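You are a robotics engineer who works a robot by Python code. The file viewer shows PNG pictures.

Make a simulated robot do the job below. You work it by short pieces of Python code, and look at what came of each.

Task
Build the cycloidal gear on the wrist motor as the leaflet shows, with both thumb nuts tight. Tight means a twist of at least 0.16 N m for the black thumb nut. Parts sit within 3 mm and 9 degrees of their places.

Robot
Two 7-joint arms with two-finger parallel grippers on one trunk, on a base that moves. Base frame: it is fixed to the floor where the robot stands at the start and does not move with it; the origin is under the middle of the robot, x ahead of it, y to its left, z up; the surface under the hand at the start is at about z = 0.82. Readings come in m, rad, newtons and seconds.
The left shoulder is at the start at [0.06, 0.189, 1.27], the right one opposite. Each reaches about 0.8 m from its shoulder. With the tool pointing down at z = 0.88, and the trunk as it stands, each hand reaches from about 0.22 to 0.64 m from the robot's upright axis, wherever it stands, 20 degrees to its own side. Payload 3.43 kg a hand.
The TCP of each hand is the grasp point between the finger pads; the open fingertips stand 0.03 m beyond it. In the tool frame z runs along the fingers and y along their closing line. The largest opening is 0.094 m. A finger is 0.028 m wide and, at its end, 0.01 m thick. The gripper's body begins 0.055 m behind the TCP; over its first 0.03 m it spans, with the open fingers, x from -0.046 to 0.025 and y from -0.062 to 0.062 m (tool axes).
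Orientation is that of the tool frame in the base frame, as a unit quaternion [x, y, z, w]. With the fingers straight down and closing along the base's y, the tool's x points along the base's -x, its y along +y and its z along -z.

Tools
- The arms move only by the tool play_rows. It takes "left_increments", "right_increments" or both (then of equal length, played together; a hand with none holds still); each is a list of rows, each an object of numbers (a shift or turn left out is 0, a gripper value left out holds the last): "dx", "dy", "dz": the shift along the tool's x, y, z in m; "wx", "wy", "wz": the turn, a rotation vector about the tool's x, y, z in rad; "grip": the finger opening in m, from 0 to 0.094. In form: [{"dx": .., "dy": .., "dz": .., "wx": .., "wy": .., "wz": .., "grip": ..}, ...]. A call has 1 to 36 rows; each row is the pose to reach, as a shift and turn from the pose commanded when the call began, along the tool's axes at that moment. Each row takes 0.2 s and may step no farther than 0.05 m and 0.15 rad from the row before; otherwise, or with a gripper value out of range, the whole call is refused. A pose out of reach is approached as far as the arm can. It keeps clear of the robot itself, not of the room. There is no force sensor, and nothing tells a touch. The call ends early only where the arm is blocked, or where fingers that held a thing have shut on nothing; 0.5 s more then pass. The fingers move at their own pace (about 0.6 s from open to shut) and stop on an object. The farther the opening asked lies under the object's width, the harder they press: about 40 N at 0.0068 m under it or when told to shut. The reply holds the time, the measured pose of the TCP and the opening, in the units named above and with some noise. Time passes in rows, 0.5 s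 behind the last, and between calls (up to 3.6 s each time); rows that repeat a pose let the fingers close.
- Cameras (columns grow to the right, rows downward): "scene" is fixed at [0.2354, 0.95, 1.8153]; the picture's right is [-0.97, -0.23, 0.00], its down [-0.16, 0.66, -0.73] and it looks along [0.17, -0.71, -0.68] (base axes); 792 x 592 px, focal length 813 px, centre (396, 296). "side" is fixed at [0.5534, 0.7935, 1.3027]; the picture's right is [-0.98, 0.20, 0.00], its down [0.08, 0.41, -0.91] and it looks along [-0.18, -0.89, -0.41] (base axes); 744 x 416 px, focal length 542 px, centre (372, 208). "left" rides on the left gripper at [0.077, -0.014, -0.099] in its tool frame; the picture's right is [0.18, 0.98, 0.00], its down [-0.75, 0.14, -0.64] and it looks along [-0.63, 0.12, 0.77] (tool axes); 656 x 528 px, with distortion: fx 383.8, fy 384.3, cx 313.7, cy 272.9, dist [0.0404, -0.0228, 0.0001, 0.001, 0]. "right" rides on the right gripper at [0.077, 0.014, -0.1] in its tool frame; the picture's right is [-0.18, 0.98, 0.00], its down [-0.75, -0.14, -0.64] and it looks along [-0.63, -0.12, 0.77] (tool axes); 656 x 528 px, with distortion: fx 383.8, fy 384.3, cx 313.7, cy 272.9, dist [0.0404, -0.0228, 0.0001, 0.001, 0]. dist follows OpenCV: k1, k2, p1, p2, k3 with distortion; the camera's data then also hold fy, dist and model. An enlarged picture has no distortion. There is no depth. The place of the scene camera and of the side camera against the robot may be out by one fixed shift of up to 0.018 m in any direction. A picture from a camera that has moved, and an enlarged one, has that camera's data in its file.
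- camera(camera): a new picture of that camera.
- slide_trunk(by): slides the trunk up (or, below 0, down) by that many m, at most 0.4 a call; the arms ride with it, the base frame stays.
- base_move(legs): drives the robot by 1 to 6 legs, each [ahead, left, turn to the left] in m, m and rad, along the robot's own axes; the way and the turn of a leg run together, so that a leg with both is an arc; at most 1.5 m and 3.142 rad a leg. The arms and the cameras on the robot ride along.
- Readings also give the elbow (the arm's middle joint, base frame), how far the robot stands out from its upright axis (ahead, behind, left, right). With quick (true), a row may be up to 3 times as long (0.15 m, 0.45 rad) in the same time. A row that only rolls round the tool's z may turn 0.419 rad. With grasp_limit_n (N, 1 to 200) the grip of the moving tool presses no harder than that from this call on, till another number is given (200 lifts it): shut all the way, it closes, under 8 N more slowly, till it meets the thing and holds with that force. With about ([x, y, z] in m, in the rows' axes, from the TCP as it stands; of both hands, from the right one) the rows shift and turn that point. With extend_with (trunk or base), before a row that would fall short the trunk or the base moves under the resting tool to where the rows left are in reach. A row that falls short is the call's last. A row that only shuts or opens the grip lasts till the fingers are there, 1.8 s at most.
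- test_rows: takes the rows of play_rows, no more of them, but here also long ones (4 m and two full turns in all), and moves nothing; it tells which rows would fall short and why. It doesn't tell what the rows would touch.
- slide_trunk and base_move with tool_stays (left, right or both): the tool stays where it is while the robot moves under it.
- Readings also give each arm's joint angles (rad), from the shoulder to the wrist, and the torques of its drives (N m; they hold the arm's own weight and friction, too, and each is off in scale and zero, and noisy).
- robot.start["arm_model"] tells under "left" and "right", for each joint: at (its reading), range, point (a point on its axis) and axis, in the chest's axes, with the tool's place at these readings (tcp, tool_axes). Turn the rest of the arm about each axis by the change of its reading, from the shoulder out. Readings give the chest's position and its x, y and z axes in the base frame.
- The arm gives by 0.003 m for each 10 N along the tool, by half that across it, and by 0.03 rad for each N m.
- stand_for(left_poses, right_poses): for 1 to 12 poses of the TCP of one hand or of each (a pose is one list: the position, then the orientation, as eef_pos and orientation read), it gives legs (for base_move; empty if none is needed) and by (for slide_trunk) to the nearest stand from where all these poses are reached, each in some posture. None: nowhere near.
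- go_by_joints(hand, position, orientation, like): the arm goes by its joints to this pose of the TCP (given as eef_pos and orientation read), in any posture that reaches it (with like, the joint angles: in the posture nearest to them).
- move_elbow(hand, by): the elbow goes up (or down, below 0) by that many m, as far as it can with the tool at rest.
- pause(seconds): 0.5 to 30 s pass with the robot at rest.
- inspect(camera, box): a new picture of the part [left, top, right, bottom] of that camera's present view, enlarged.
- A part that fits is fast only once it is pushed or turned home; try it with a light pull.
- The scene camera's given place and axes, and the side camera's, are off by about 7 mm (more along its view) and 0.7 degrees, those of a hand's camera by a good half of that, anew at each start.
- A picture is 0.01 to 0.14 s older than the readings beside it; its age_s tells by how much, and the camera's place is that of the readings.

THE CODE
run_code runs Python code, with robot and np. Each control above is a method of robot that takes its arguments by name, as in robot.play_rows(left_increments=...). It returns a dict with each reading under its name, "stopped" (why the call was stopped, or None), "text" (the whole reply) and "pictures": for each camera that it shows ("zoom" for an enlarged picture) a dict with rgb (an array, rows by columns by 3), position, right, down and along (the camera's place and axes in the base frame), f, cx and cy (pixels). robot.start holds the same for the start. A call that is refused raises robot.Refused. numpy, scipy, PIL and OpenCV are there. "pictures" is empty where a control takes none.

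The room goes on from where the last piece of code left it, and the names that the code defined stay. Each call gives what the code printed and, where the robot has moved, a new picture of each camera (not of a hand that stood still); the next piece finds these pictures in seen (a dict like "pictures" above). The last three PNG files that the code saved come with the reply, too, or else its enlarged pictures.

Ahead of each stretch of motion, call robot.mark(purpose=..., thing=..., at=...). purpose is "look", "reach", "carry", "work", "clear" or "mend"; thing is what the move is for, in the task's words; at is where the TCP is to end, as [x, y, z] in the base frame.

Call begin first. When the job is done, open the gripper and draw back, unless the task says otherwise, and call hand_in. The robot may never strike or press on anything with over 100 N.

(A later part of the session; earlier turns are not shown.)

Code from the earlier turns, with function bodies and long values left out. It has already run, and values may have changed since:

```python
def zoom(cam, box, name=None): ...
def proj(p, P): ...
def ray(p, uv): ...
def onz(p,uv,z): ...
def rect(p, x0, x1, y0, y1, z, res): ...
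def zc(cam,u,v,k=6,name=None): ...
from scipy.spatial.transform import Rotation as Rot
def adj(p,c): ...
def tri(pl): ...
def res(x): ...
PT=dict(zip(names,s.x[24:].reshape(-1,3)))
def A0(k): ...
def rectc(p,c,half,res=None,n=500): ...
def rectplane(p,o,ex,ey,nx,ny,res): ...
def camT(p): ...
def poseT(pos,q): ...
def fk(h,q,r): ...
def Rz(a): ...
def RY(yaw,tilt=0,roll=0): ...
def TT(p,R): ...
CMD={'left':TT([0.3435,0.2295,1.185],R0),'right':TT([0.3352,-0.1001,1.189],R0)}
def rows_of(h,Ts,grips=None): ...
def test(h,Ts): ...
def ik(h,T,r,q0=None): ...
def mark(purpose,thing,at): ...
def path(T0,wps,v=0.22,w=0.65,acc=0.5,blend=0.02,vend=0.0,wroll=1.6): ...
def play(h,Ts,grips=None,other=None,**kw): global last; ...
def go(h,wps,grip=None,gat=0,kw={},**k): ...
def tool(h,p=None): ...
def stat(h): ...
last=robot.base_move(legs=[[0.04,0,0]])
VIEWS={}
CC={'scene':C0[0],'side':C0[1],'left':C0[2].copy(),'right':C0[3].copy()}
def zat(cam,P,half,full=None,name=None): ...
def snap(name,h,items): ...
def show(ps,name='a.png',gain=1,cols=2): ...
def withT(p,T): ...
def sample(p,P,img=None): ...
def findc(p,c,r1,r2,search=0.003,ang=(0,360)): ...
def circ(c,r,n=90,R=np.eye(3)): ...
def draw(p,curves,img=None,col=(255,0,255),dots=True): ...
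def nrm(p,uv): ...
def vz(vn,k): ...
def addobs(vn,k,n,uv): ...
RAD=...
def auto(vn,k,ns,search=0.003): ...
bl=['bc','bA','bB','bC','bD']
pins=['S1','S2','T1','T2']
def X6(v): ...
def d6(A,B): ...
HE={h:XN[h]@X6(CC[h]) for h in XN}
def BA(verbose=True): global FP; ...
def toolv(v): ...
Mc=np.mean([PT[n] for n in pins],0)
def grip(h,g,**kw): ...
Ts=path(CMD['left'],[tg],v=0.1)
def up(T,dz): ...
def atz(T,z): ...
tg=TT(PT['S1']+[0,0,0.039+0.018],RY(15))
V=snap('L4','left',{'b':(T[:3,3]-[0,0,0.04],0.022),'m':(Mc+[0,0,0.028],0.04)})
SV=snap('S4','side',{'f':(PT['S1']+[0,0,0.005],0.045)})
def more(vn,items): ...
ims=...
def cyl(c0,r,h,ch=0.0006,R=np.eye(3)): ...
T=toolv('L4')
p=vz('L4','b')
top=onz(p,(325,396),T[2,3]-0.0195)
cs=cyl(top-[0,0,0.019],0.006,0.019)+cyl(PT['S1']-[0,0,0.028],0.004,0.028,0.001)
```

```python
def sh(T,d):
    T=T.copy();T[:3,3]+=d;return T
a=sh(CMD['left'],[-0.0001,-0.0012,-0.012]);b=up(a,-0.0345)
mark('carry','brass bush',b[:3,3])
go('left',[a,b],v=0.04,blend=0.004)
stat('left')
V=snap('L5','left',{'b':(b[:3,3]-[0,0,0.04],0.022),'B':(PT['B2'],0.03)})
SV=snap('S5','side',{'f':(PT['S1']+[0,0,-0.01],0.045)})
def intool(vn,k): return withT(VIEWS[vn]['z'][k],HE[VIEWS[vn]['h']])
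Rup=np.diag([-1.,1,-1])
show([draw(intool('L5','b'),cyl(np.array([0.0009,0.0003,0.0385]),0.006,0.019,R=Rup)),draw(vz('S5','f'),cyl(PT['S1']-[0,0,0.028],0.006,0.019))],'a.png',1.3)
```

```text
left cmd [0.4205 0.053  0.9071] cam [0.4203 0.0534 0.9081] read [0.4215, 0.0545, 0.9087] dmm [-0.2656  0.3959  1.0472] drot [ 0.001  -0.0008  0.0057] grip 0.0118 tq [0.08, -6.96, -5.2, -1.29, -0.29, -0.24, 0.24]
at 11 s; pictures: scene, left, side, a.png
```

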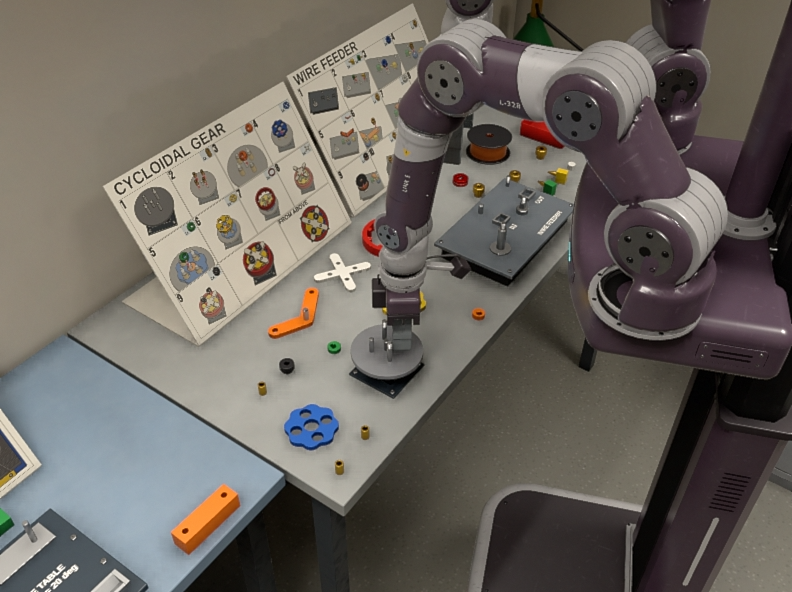

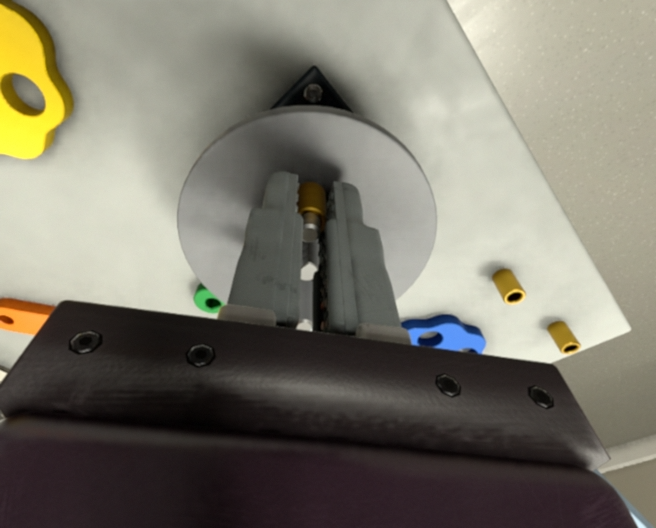

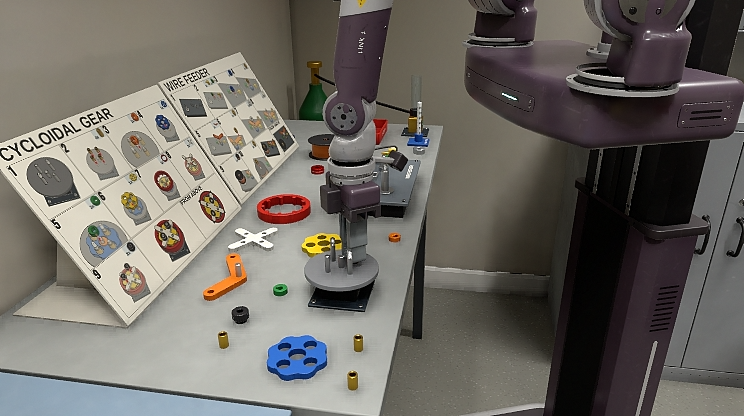

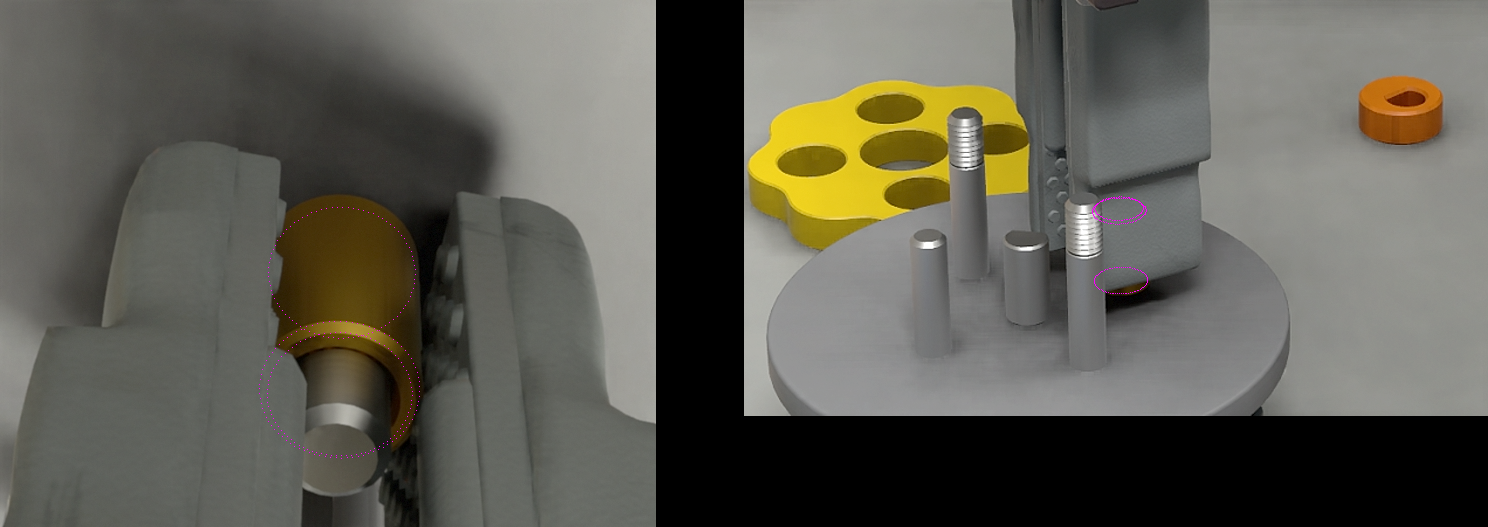

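```python
def anchor(h,d):
    d=np.array(d,float);CMD[h]=TT(CMD[h][:3,3]+d[:3],Rot.from_rotvec(d[3:]).as_matrix()@CMD[h][:3,:3])
anchor('left',[0.001,0.0007,-0.0006,0.0015,0.0005,0.005])
def fetch_bush(B,pin,yaw,vn,ypick=None):
    h='left';ypick=yaw if ypick is None else ypick
    mark('clear','brass bush',atz(CMD[h],0.955)[:3,3])
    grip(h,0.019)
    tg=TT(PT[B]+[0,0,0.021],RY(ypick))
    mark('reach','brass bush',tg[:3,3])
    Ts=path(CMD[h],[atz(CMD[h],0.965),atz(tg,0.95),tg],blend=0.025)
    k=next(i for i,T in enumerate(Ts) if T[2,3]>0.95)
    play(h,Ts+[tg,tg],[None]*(k+1)+[0.03]*(len(Ts)-k)+[0.0])
    print('grip',last['left_gripper_width'],np.array(last['left_eef_pos'])-tg[:3,3])
    assert 0.010<last['left_gripper_width']<0.013
    snap(vn+'g',h,{'b':(tg[:3,3]-[0,0,0.04],0.022)})
    tg=TT(PT[pin]+[0,0,0.040+0.018],RY(yaw));zt=max(0.972,tg[2,3]+0.008)
    mark('carry','brass bush',tg[:3,3])
    go(h,[atz(CMD[h],zt),atz(tg,zt),tg],blend=0.04)
    stat(h)
    snap('L'+vn,h,{'b':(tg[:3,3]-[0,0,0.04],0.022)});snap('S'+vn,'side',{'f':(PT[pin]+[0,0,0.005],0.045)})
    show([VIEWS[vn+'g']['z']['b'],VIEWS['L'+vn]['z']['b'],VIEWS['S'+vn]['z']['f']],'a.png',1.4)
fetch_bush('B2','S2',15,'6')
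```

```text
grip 0.0117 [-0.0002  0.002  -0.0002]
left cmd [0.4654 0.0737 0.9548] cam [0.466  0.0726 0.9542] read [0.4668, 0.0746, 0.9548] dmm [ 0.5879 -1.0852 -0.6007] drot [ 0.0006 -0.002  -0.0042] grip 0.0117 tq [-0.17, -9.16, -6.94, -1.93, 0.12, -0.07, -0.02]
at 17 s; pictures: scene, left, side, a.png
```

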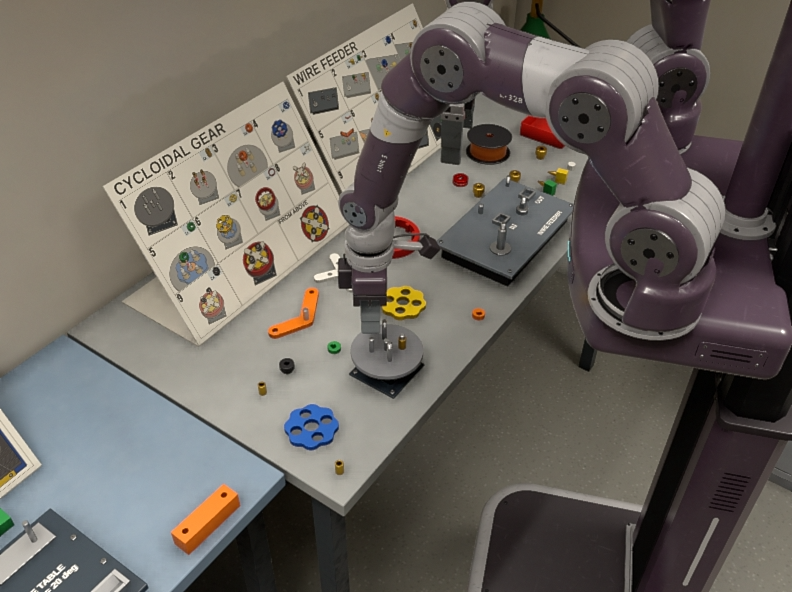

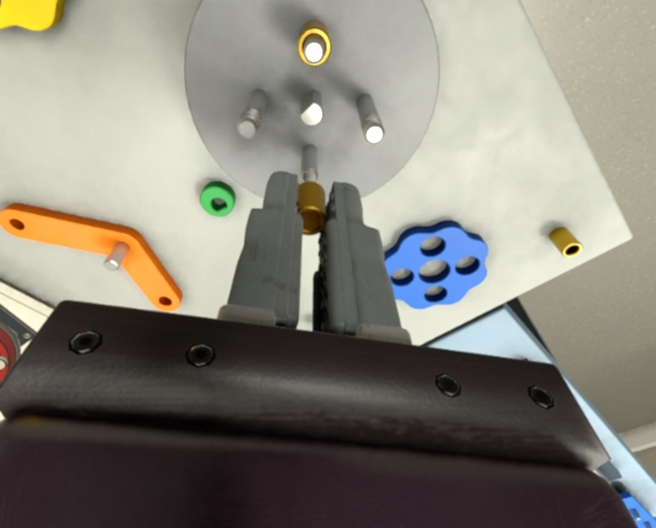

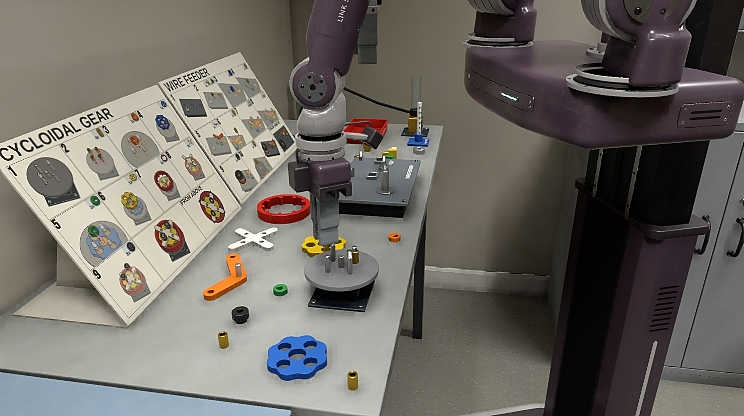

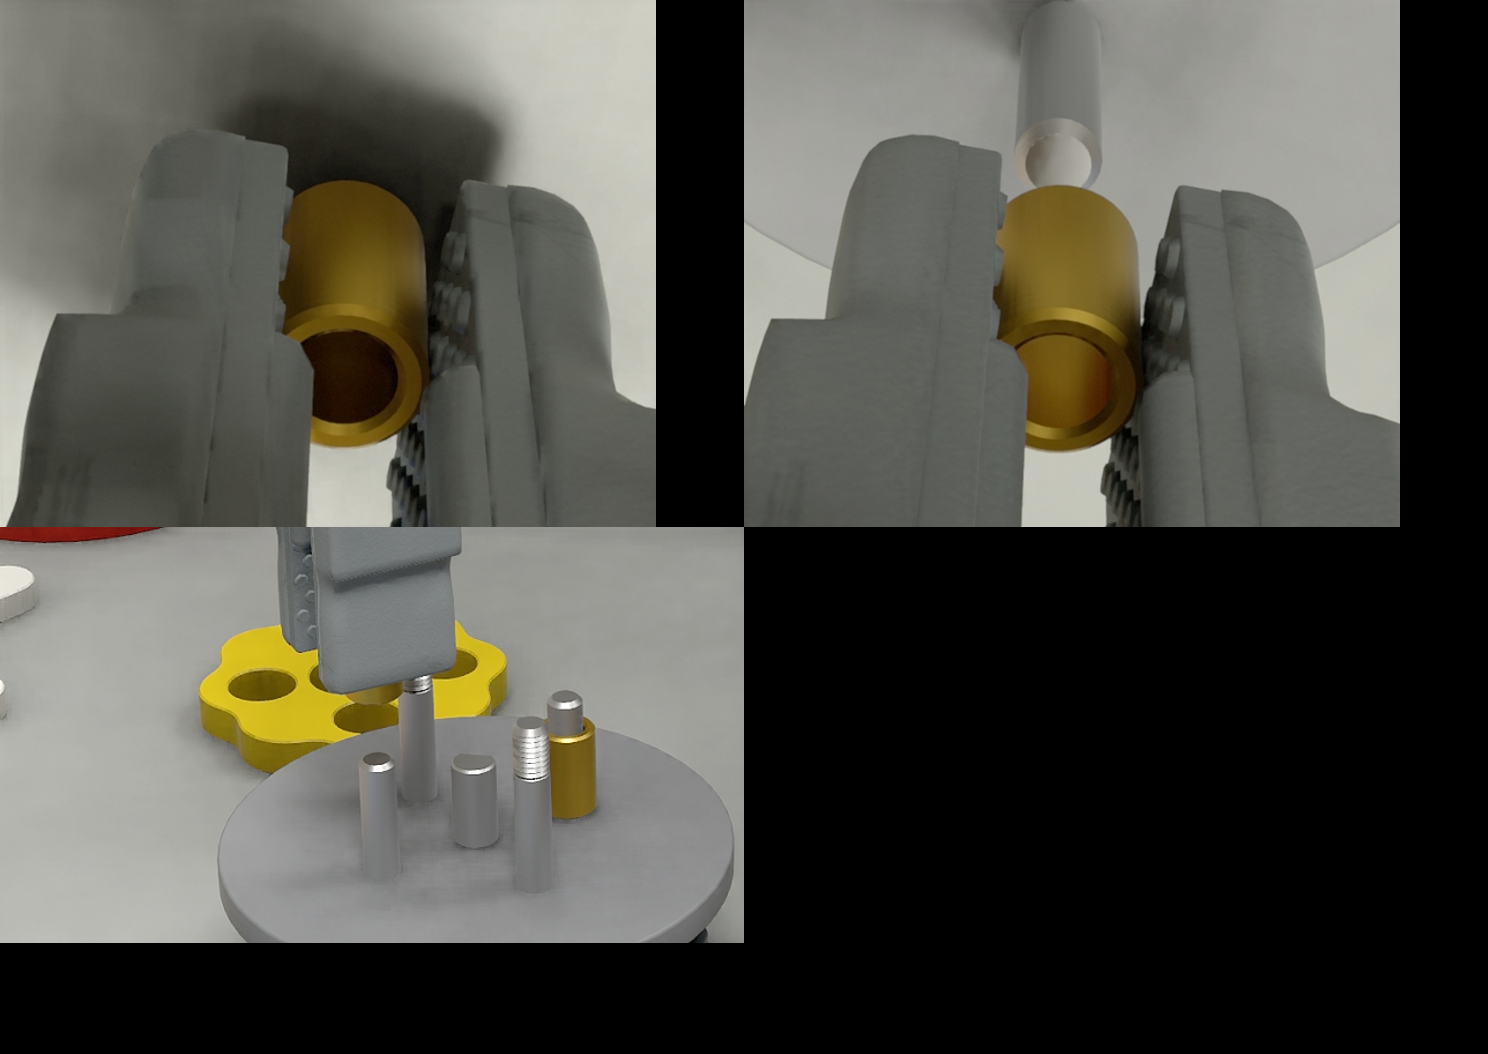

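```python
more('L6',{'m':(Mc+[0,0,0.03],0.032),'B':(PT['B3'],0.03),'bl':(PT['bc'],0.04),'lev':(PT['lev'],0.02),'sh':(Mc+[0,0,0.015],0.013),'g':(PT['green'],0.02)})
addobs('L6','b','S2',(1058-744,163.5))
ims=[auto('L6','m',['S1','T1','T2']),auto('L6','B',['B3']),auto('L6','bl',bl),auto('L6','lev',['lev'])]
del VIEWS['L0']['obs']['S2']
BA()
T=toolv('L6');print(d6(T,CMD['left']))
p=vz('L6','b')
top=onz(p,(1060-744,382.5),T[2,3]-0.0207);print(top,(top-T[:3,3])@T[:3,:3],top-PT['S2'])
cs=cyl(top-[0,0,0.019],0.006,0.019)+cyl(PT['S2']-[0,0,0.028],0.004,0.028,0.001)
show([ims[0],VIEWS['L6']['z']['sh'],VIEWS['L6']['z']['g'],draw(p,cs,dots=False)],'b.png')
more('S6',{'z':(PT['S2']+[0,0,0.008],0.02)})
show([draw(vz('S6','z'),cs)],'a.png',1.0)
```

```text
L6 S1 [ 0.412  -1.3645]
L6 T1 [ 0.3468 -1.4483]
L6 T2 [ 0.3297 -1.3631]
L6 B3 [ 0.4173 -1.6514]
L6 bc [ 0.2405 -1.6966]
L6 bA [ 0.2428 -1.6374]
L6 bB [ 0.3255 -1.6384]
L6 bC [ 0.2615 -1.7497]
L6 bD [ 0.2495 -1.7187]
L6 lev [ 0.4382 -1.2345]
rms 0.6390052619743678 FP [0.0136 0.0006]
('C0', 'T1') [0.025 3.596]
('C0', 'orange') [ 0.3723 -3.3381]
('S0', 'sc1') [-1.2611 -2.2389]
('right', 'fing', -1, 1) [-0.2552 -2.3173]
left [ 0.0773 -0.013  -0.1027] [ 0.002   0.0023 -0.0028  0.0002  0.0044 -0.0079]
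right [ 0.0807  0.0116 -0.106 ] [-0.0028  0.0016 -0.0066 -0.001  -0.0042 -0.0036]
[ 0.0003  0.0003 -0.0002  0.0006 -0.0017 -0.0046]
[0.4652 0.0741 0.9339] [0.0006 0.0002 0.0207] [-0.0005  0.0004  0.0371]
at 17 s; pictures: b.png, a.png
```

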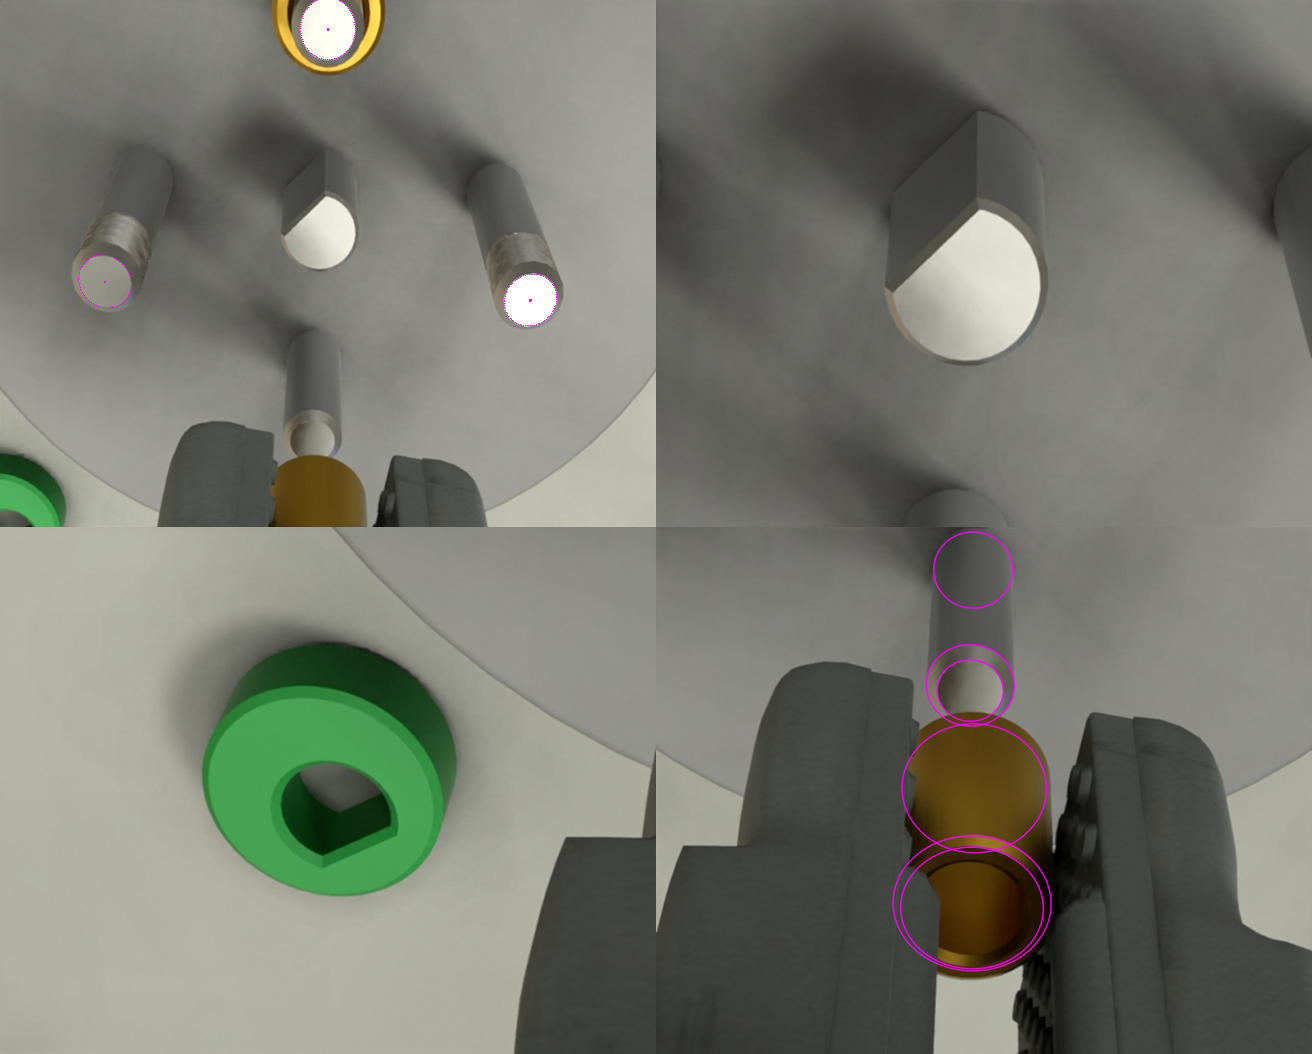

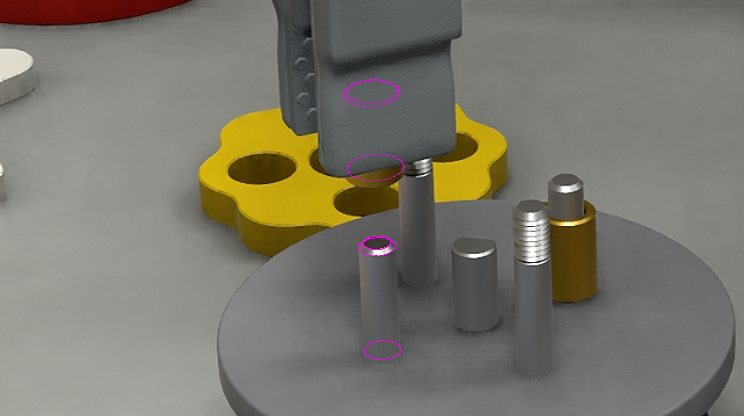

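```python
def seat_bush(dx,dy,dz,vn):
    a=sh(CMD['left'],[dx,dy,-0.012]);b=up(a,-(dz-0.012))
    mark('carry','brass bush',b[:3,3])
    go('left',[a,b],v=0.04,blend=0.004)
    stat('left')
    V=snap(vn,'left',{'b':(b[:3,3]-[0,0,0.035],0.022)});show([V['z']['b']],'a.png',1.3)
seat_bush(0.0003,-0.0004,0.0467,'L7')
```

```text
left cmd [0.4657 0.0733 0.9081] cam [0.4651 0.0734 0.9099] read [0.4649, 0.0734, 0.9095] dmm [-0.6646  0.1434  1.7903] drot [-0.0013 -0.0019 -0.006 ] grip 0.0117 tq [0.35, -6.99, -5.15, -1.58, -0.15, -0.28, 0.08]
at 19 s; pictures: scene, left, side, a.png
```

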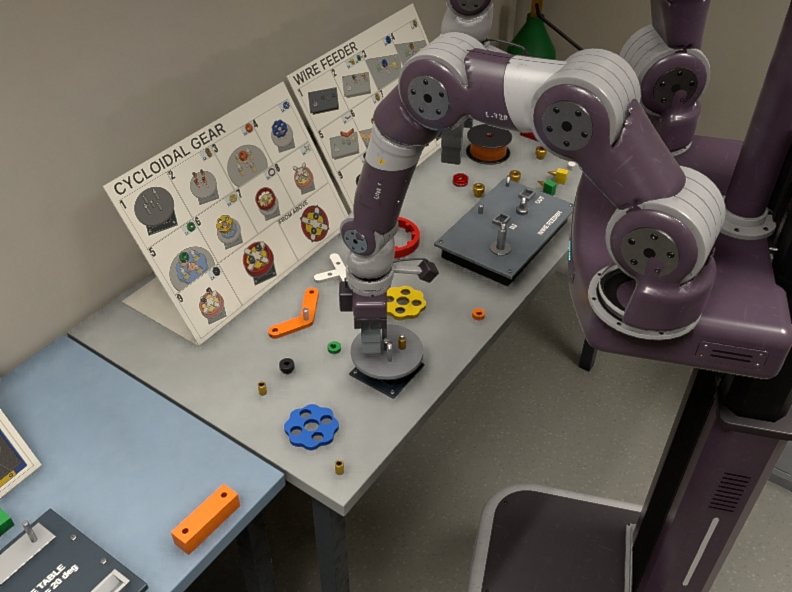

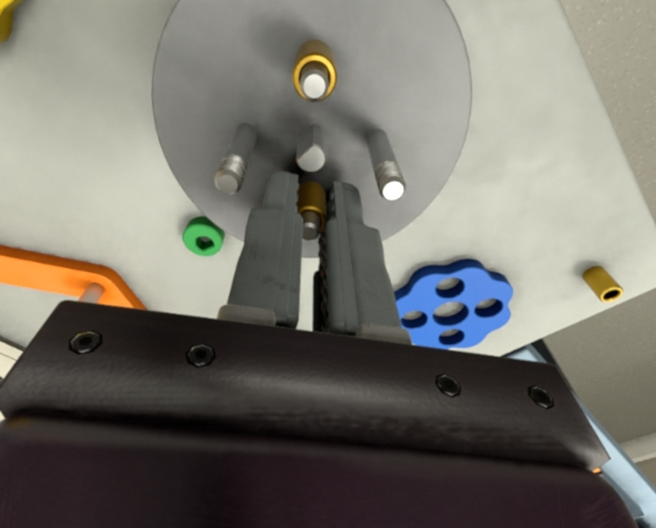

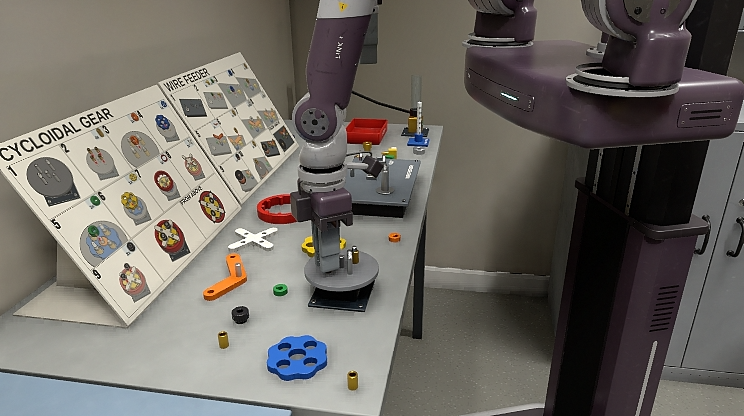

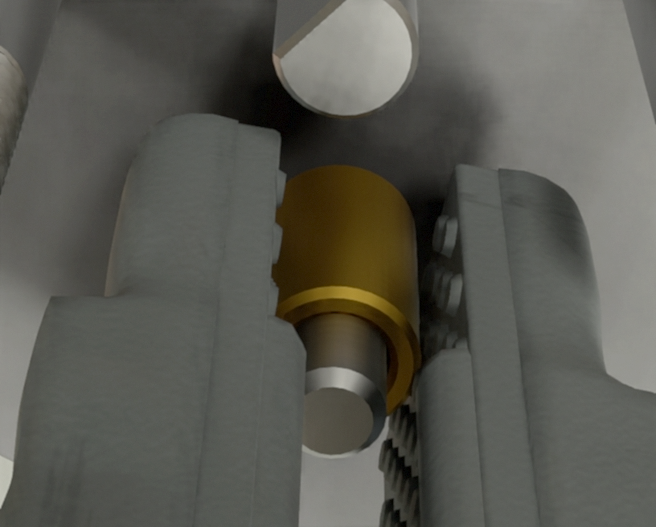

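```python
more('L7',{'m':(Mc+[-0.003,0,0.033],0.035),'B':(PT['B3'],0.03),'bl':(PT['bc'],0.04),'sh':(Mc+[0,0,0.015],0.013),'g':(PT['green'],0.02),'S1':(PT['S1']-[0,0,0.012],0.012)})
addobs('L7','b','S2',(334.5,420.5))
ims=[auto('L7','m',['S1','T1','T2']),auto('L7','B',['B3']),auto('L7','bl',['bB','bC','bc'])]
anchor('left',[0,0.0003,0,0,-0.0017,-0.0046])
fetch_bush('B3','T1',-45,'8',ypick=-20)
```

```text
L7 S1 [-0.769  -0.3779]
L7 T1 [-0.7017 -0.2488]
L7 T2 [-0.6425 -0.4514]
L7 B3 [-0.5178 -0.1547]
L7 bB [-0.5662 -0.4094]
L7 bC [-0.5346 -0.3958]
L7 bc [-0.5265 -0.4167]
grip 0.0121 [-0.0018  0.0012 -0.0006]
left cmd [0.4335 0.0865 0.9668] cam [0.4345 0.0855 0.9664] read [0.4336, 0.0876, 0.9665] dmm [ 0.9806 -0.9563 -0.3239] drot [-0.0034  0.0017  0.0031] grip 0.0121 tq [0.15, -8.39, -6.59, -1.79, 0.11, -0.12, -0.03]
at 26 s; pictures: scene, left, side, a.png
```

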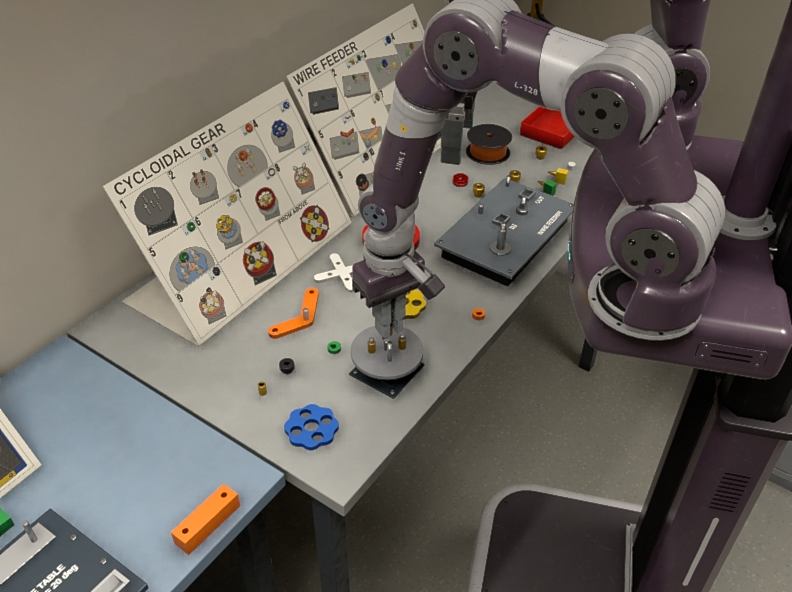

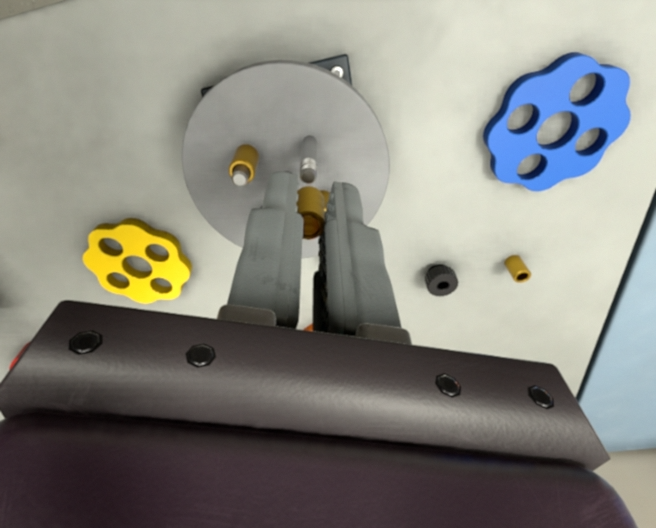

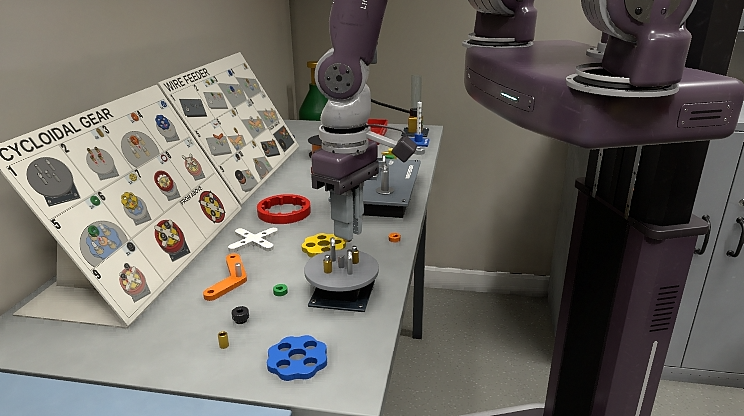

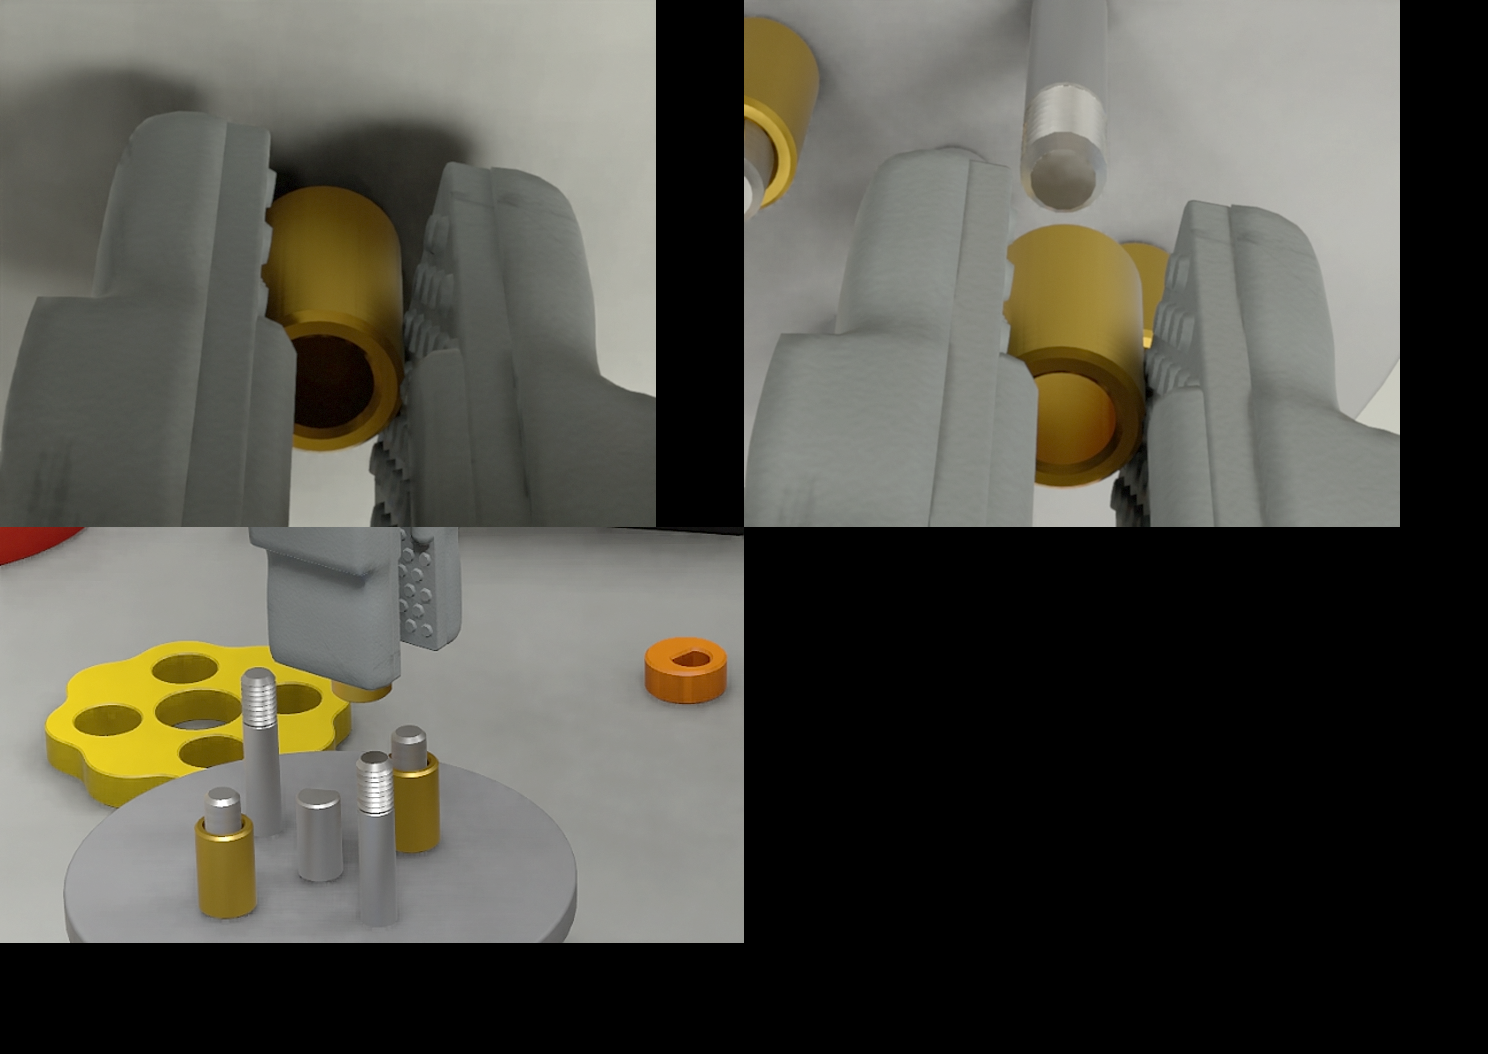

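```python
more('L8',{'m':(PT['S1'],0.02),'B':(PT['B4'],0.03),'bl':(PT['bc'],0.05),'y':(PT['yc'],0.045),'n':(PT['nut'],0.025),'sc':(PT['sc1'],0.02)})
addobs('L8','b','T1',(1063-744,179.5))
ims=[auto('L8','m',['S1']),auto('L8','B',['B4']),auto('L8','bl',bl),auto('L8','y',['yc','yB','yC','yD'])]
BA()
for n in pins+['B4','bc','yc']:print(n,PT[n])
def bushoff(vn,uv,pin,zt=0.0207):
    T=toolv('L'+vn);print(d6(T,CMD['left']));p=vz('L'+vn,'b')
    top=onz(p,uv,T[2,3]-zt);print(top,(top-T[:3,3])@T[:3,:3],top-PT[pin])
    cs=cyl(top-[0,0,0.0203],0.0062,0.0203)+cyl(PT[pin]-[0,0,0.040],0.004,0.040,0.001)
    q=zc('side',*proj(vz('S'+vn,'full'),PT[pin]+[0,0,0.008]),12);q=adj(q,CC['side'])
    c=zc('scene',*proj(vz('C0','full'),PT[pin]+[0,0,0.015]),14);c=adj(c,CC['scene'])
    show([draw(p,cs),draw(q,cs),draw(c,cs)],'a.png',1.2)
bushoff('8',(1065-744,418),'T1')
```

```text
L8 S1 [ 0.3248 -1.4506]
L8 B4 [ 0.381  -1.6784]
L8 bc [ 0.0776 -1.7203]
L8 bA [ 0.0243 -1.7463]
L8 bB [ 0.1121 -1.6782]
L8 bC [ 0.1609 -1.8472]
L8 bD [ 0.0894 -1.8193]
L8 yc [ 0.155  -0.7835]
L8 yB [ 0.151  -1.0003]
L8 yC [ 0.1054 -0.9313]
L8 yD [ 0.1117 -0.8   ]
rms 0.6449242437071301 FP [0.0136 0.0007]
('C0', 'T1') [-0.044   3.5233]
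('C0', 'orange') [ 0.3274 -3.2349]
('S0', 'sc1') [-1.4482 -2.321 ]
('right', 'fing', -1, 1) [-0.2907 -2.3142]
left [ 0.0775 -0.013  -0.1031] [ 0.0021  0.0023 -0.0033  0.0005  0.0042 -0.0079]
right [ 0.0808  0.0117 -0.1064] [-0.0027  0.0017 -0.007  -0.0004 -0.0049 -0.0034]
S1 [0.4203 0.0541 0.8973]
S2 [0.4651 0.0736 0.8973]
T1 [0.433  0.0863 0.9093]
T2 [0.4524 0.0414 0.9093]
B4 [0.622  0.1576 0.8399]
bc [0.5248 0.2077 0.8287]
yc [ 0.4532 -0.0963  0.8287]
[ 0.0003  0.0004  0.0002 -0.0041  0.0018  0.0032]
[0.4349 0.086  0.9463] [-0.0013  0.0002  0.0207] [ 0.0019 -0.0003  0.037 ]
at 26 s; pictures: a.png
```

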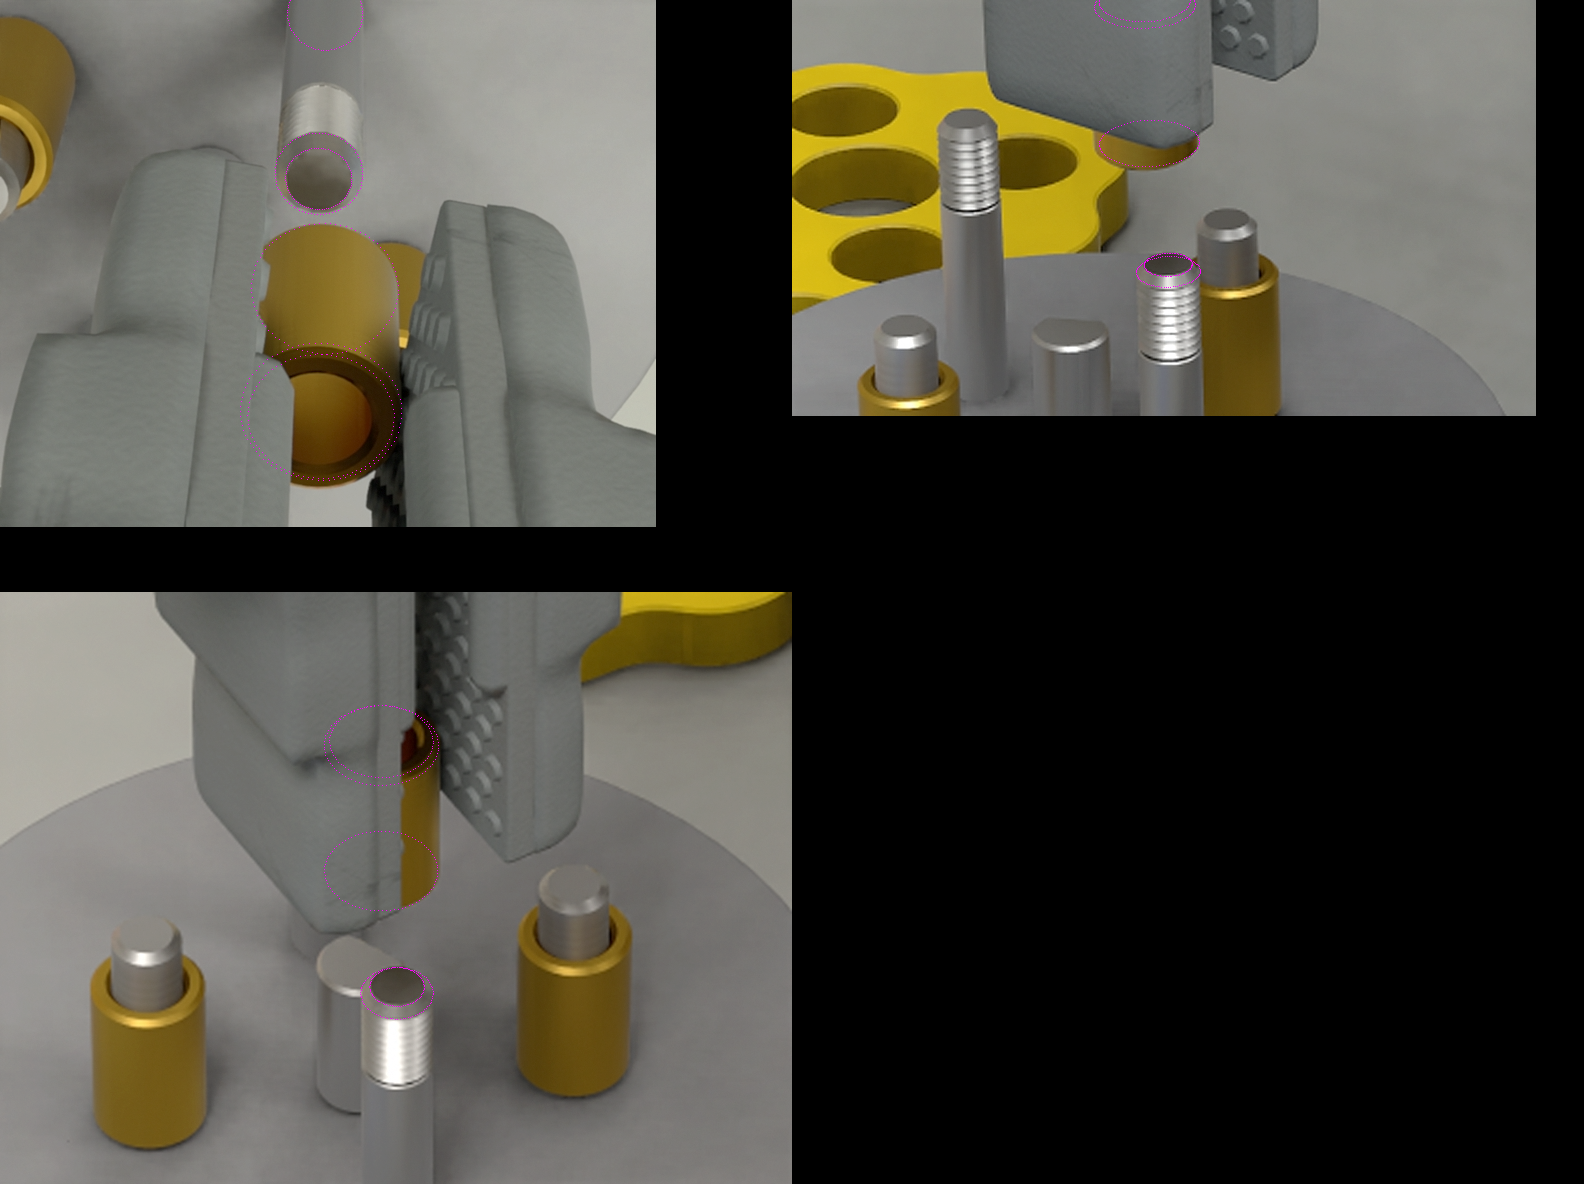

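```python
seat_bush(-0.0019,0.0003,0.0582,'L9')
```

```text
left cmd [0.4316 0.0868 0.9086] cam [0.4321 0.0873 0.9091] read [0.4316, 0.088, 0.9104] dmm [0.469  0.5627 0.486 ] drot [-0.0021  0.0007  0.0027] grip 0.0121 tq [-0.45, -6.88, -5.29, -1.21, 0.07, -0.08, 0.03]
at 27 s; pictures: scene, left, side, a.png
```

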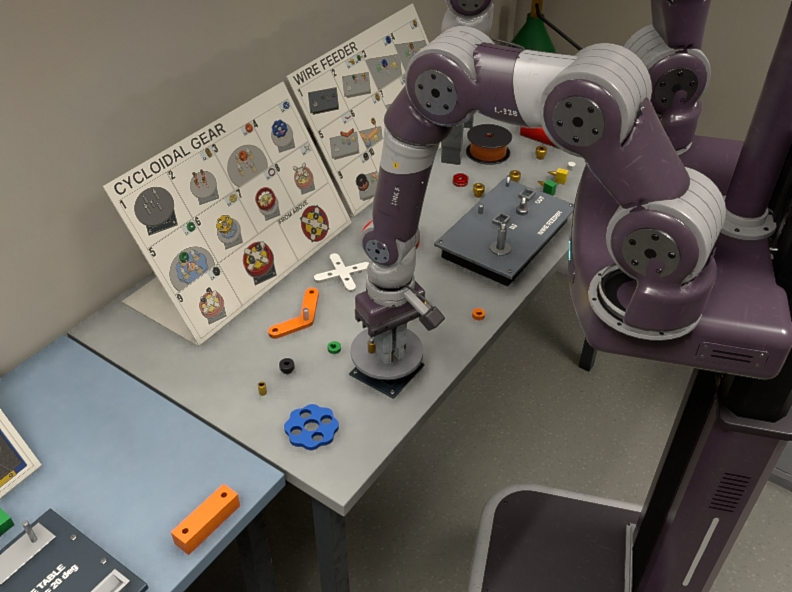

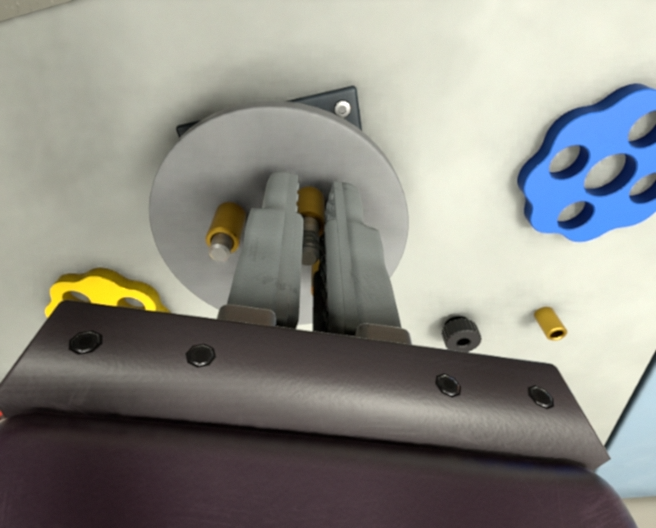

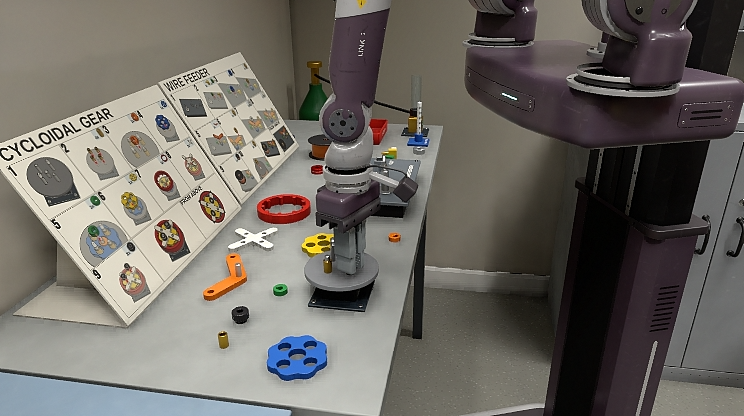

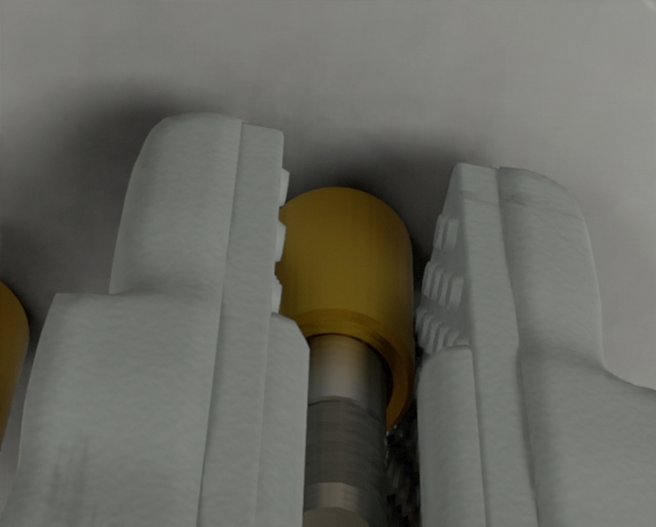

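```python
anchor('left',[0,0.0004,0,-0.002,0.001,0.002])
print(test('left',[TT(PT['B4']+[0,0,0.11],RY(-45)),TT(PT['B4']+[0,0,0.021],RY(-45))]))
fetch_bush('B4','T2',-48,'10',ypick=-45)
```

```text
every row is in reach
grip 0.012 [-0.0003 -0.0004 -0.0026]
left cmd [0.4524 0.0414 0.9673] cam [0.4521 0.0422 0.9661] read [0.453, 0.0428, 0.9662] dmm [-0.3287  0.7786 -1.1715] drot [-0.0013 -0.0052  0.0029] grip 0.012 tq [-0.53, -8.54, -7.6, -2.24, 0.15, -0.04, 0.03]
at 35 s; pictures: scene, left, side, a.png
```

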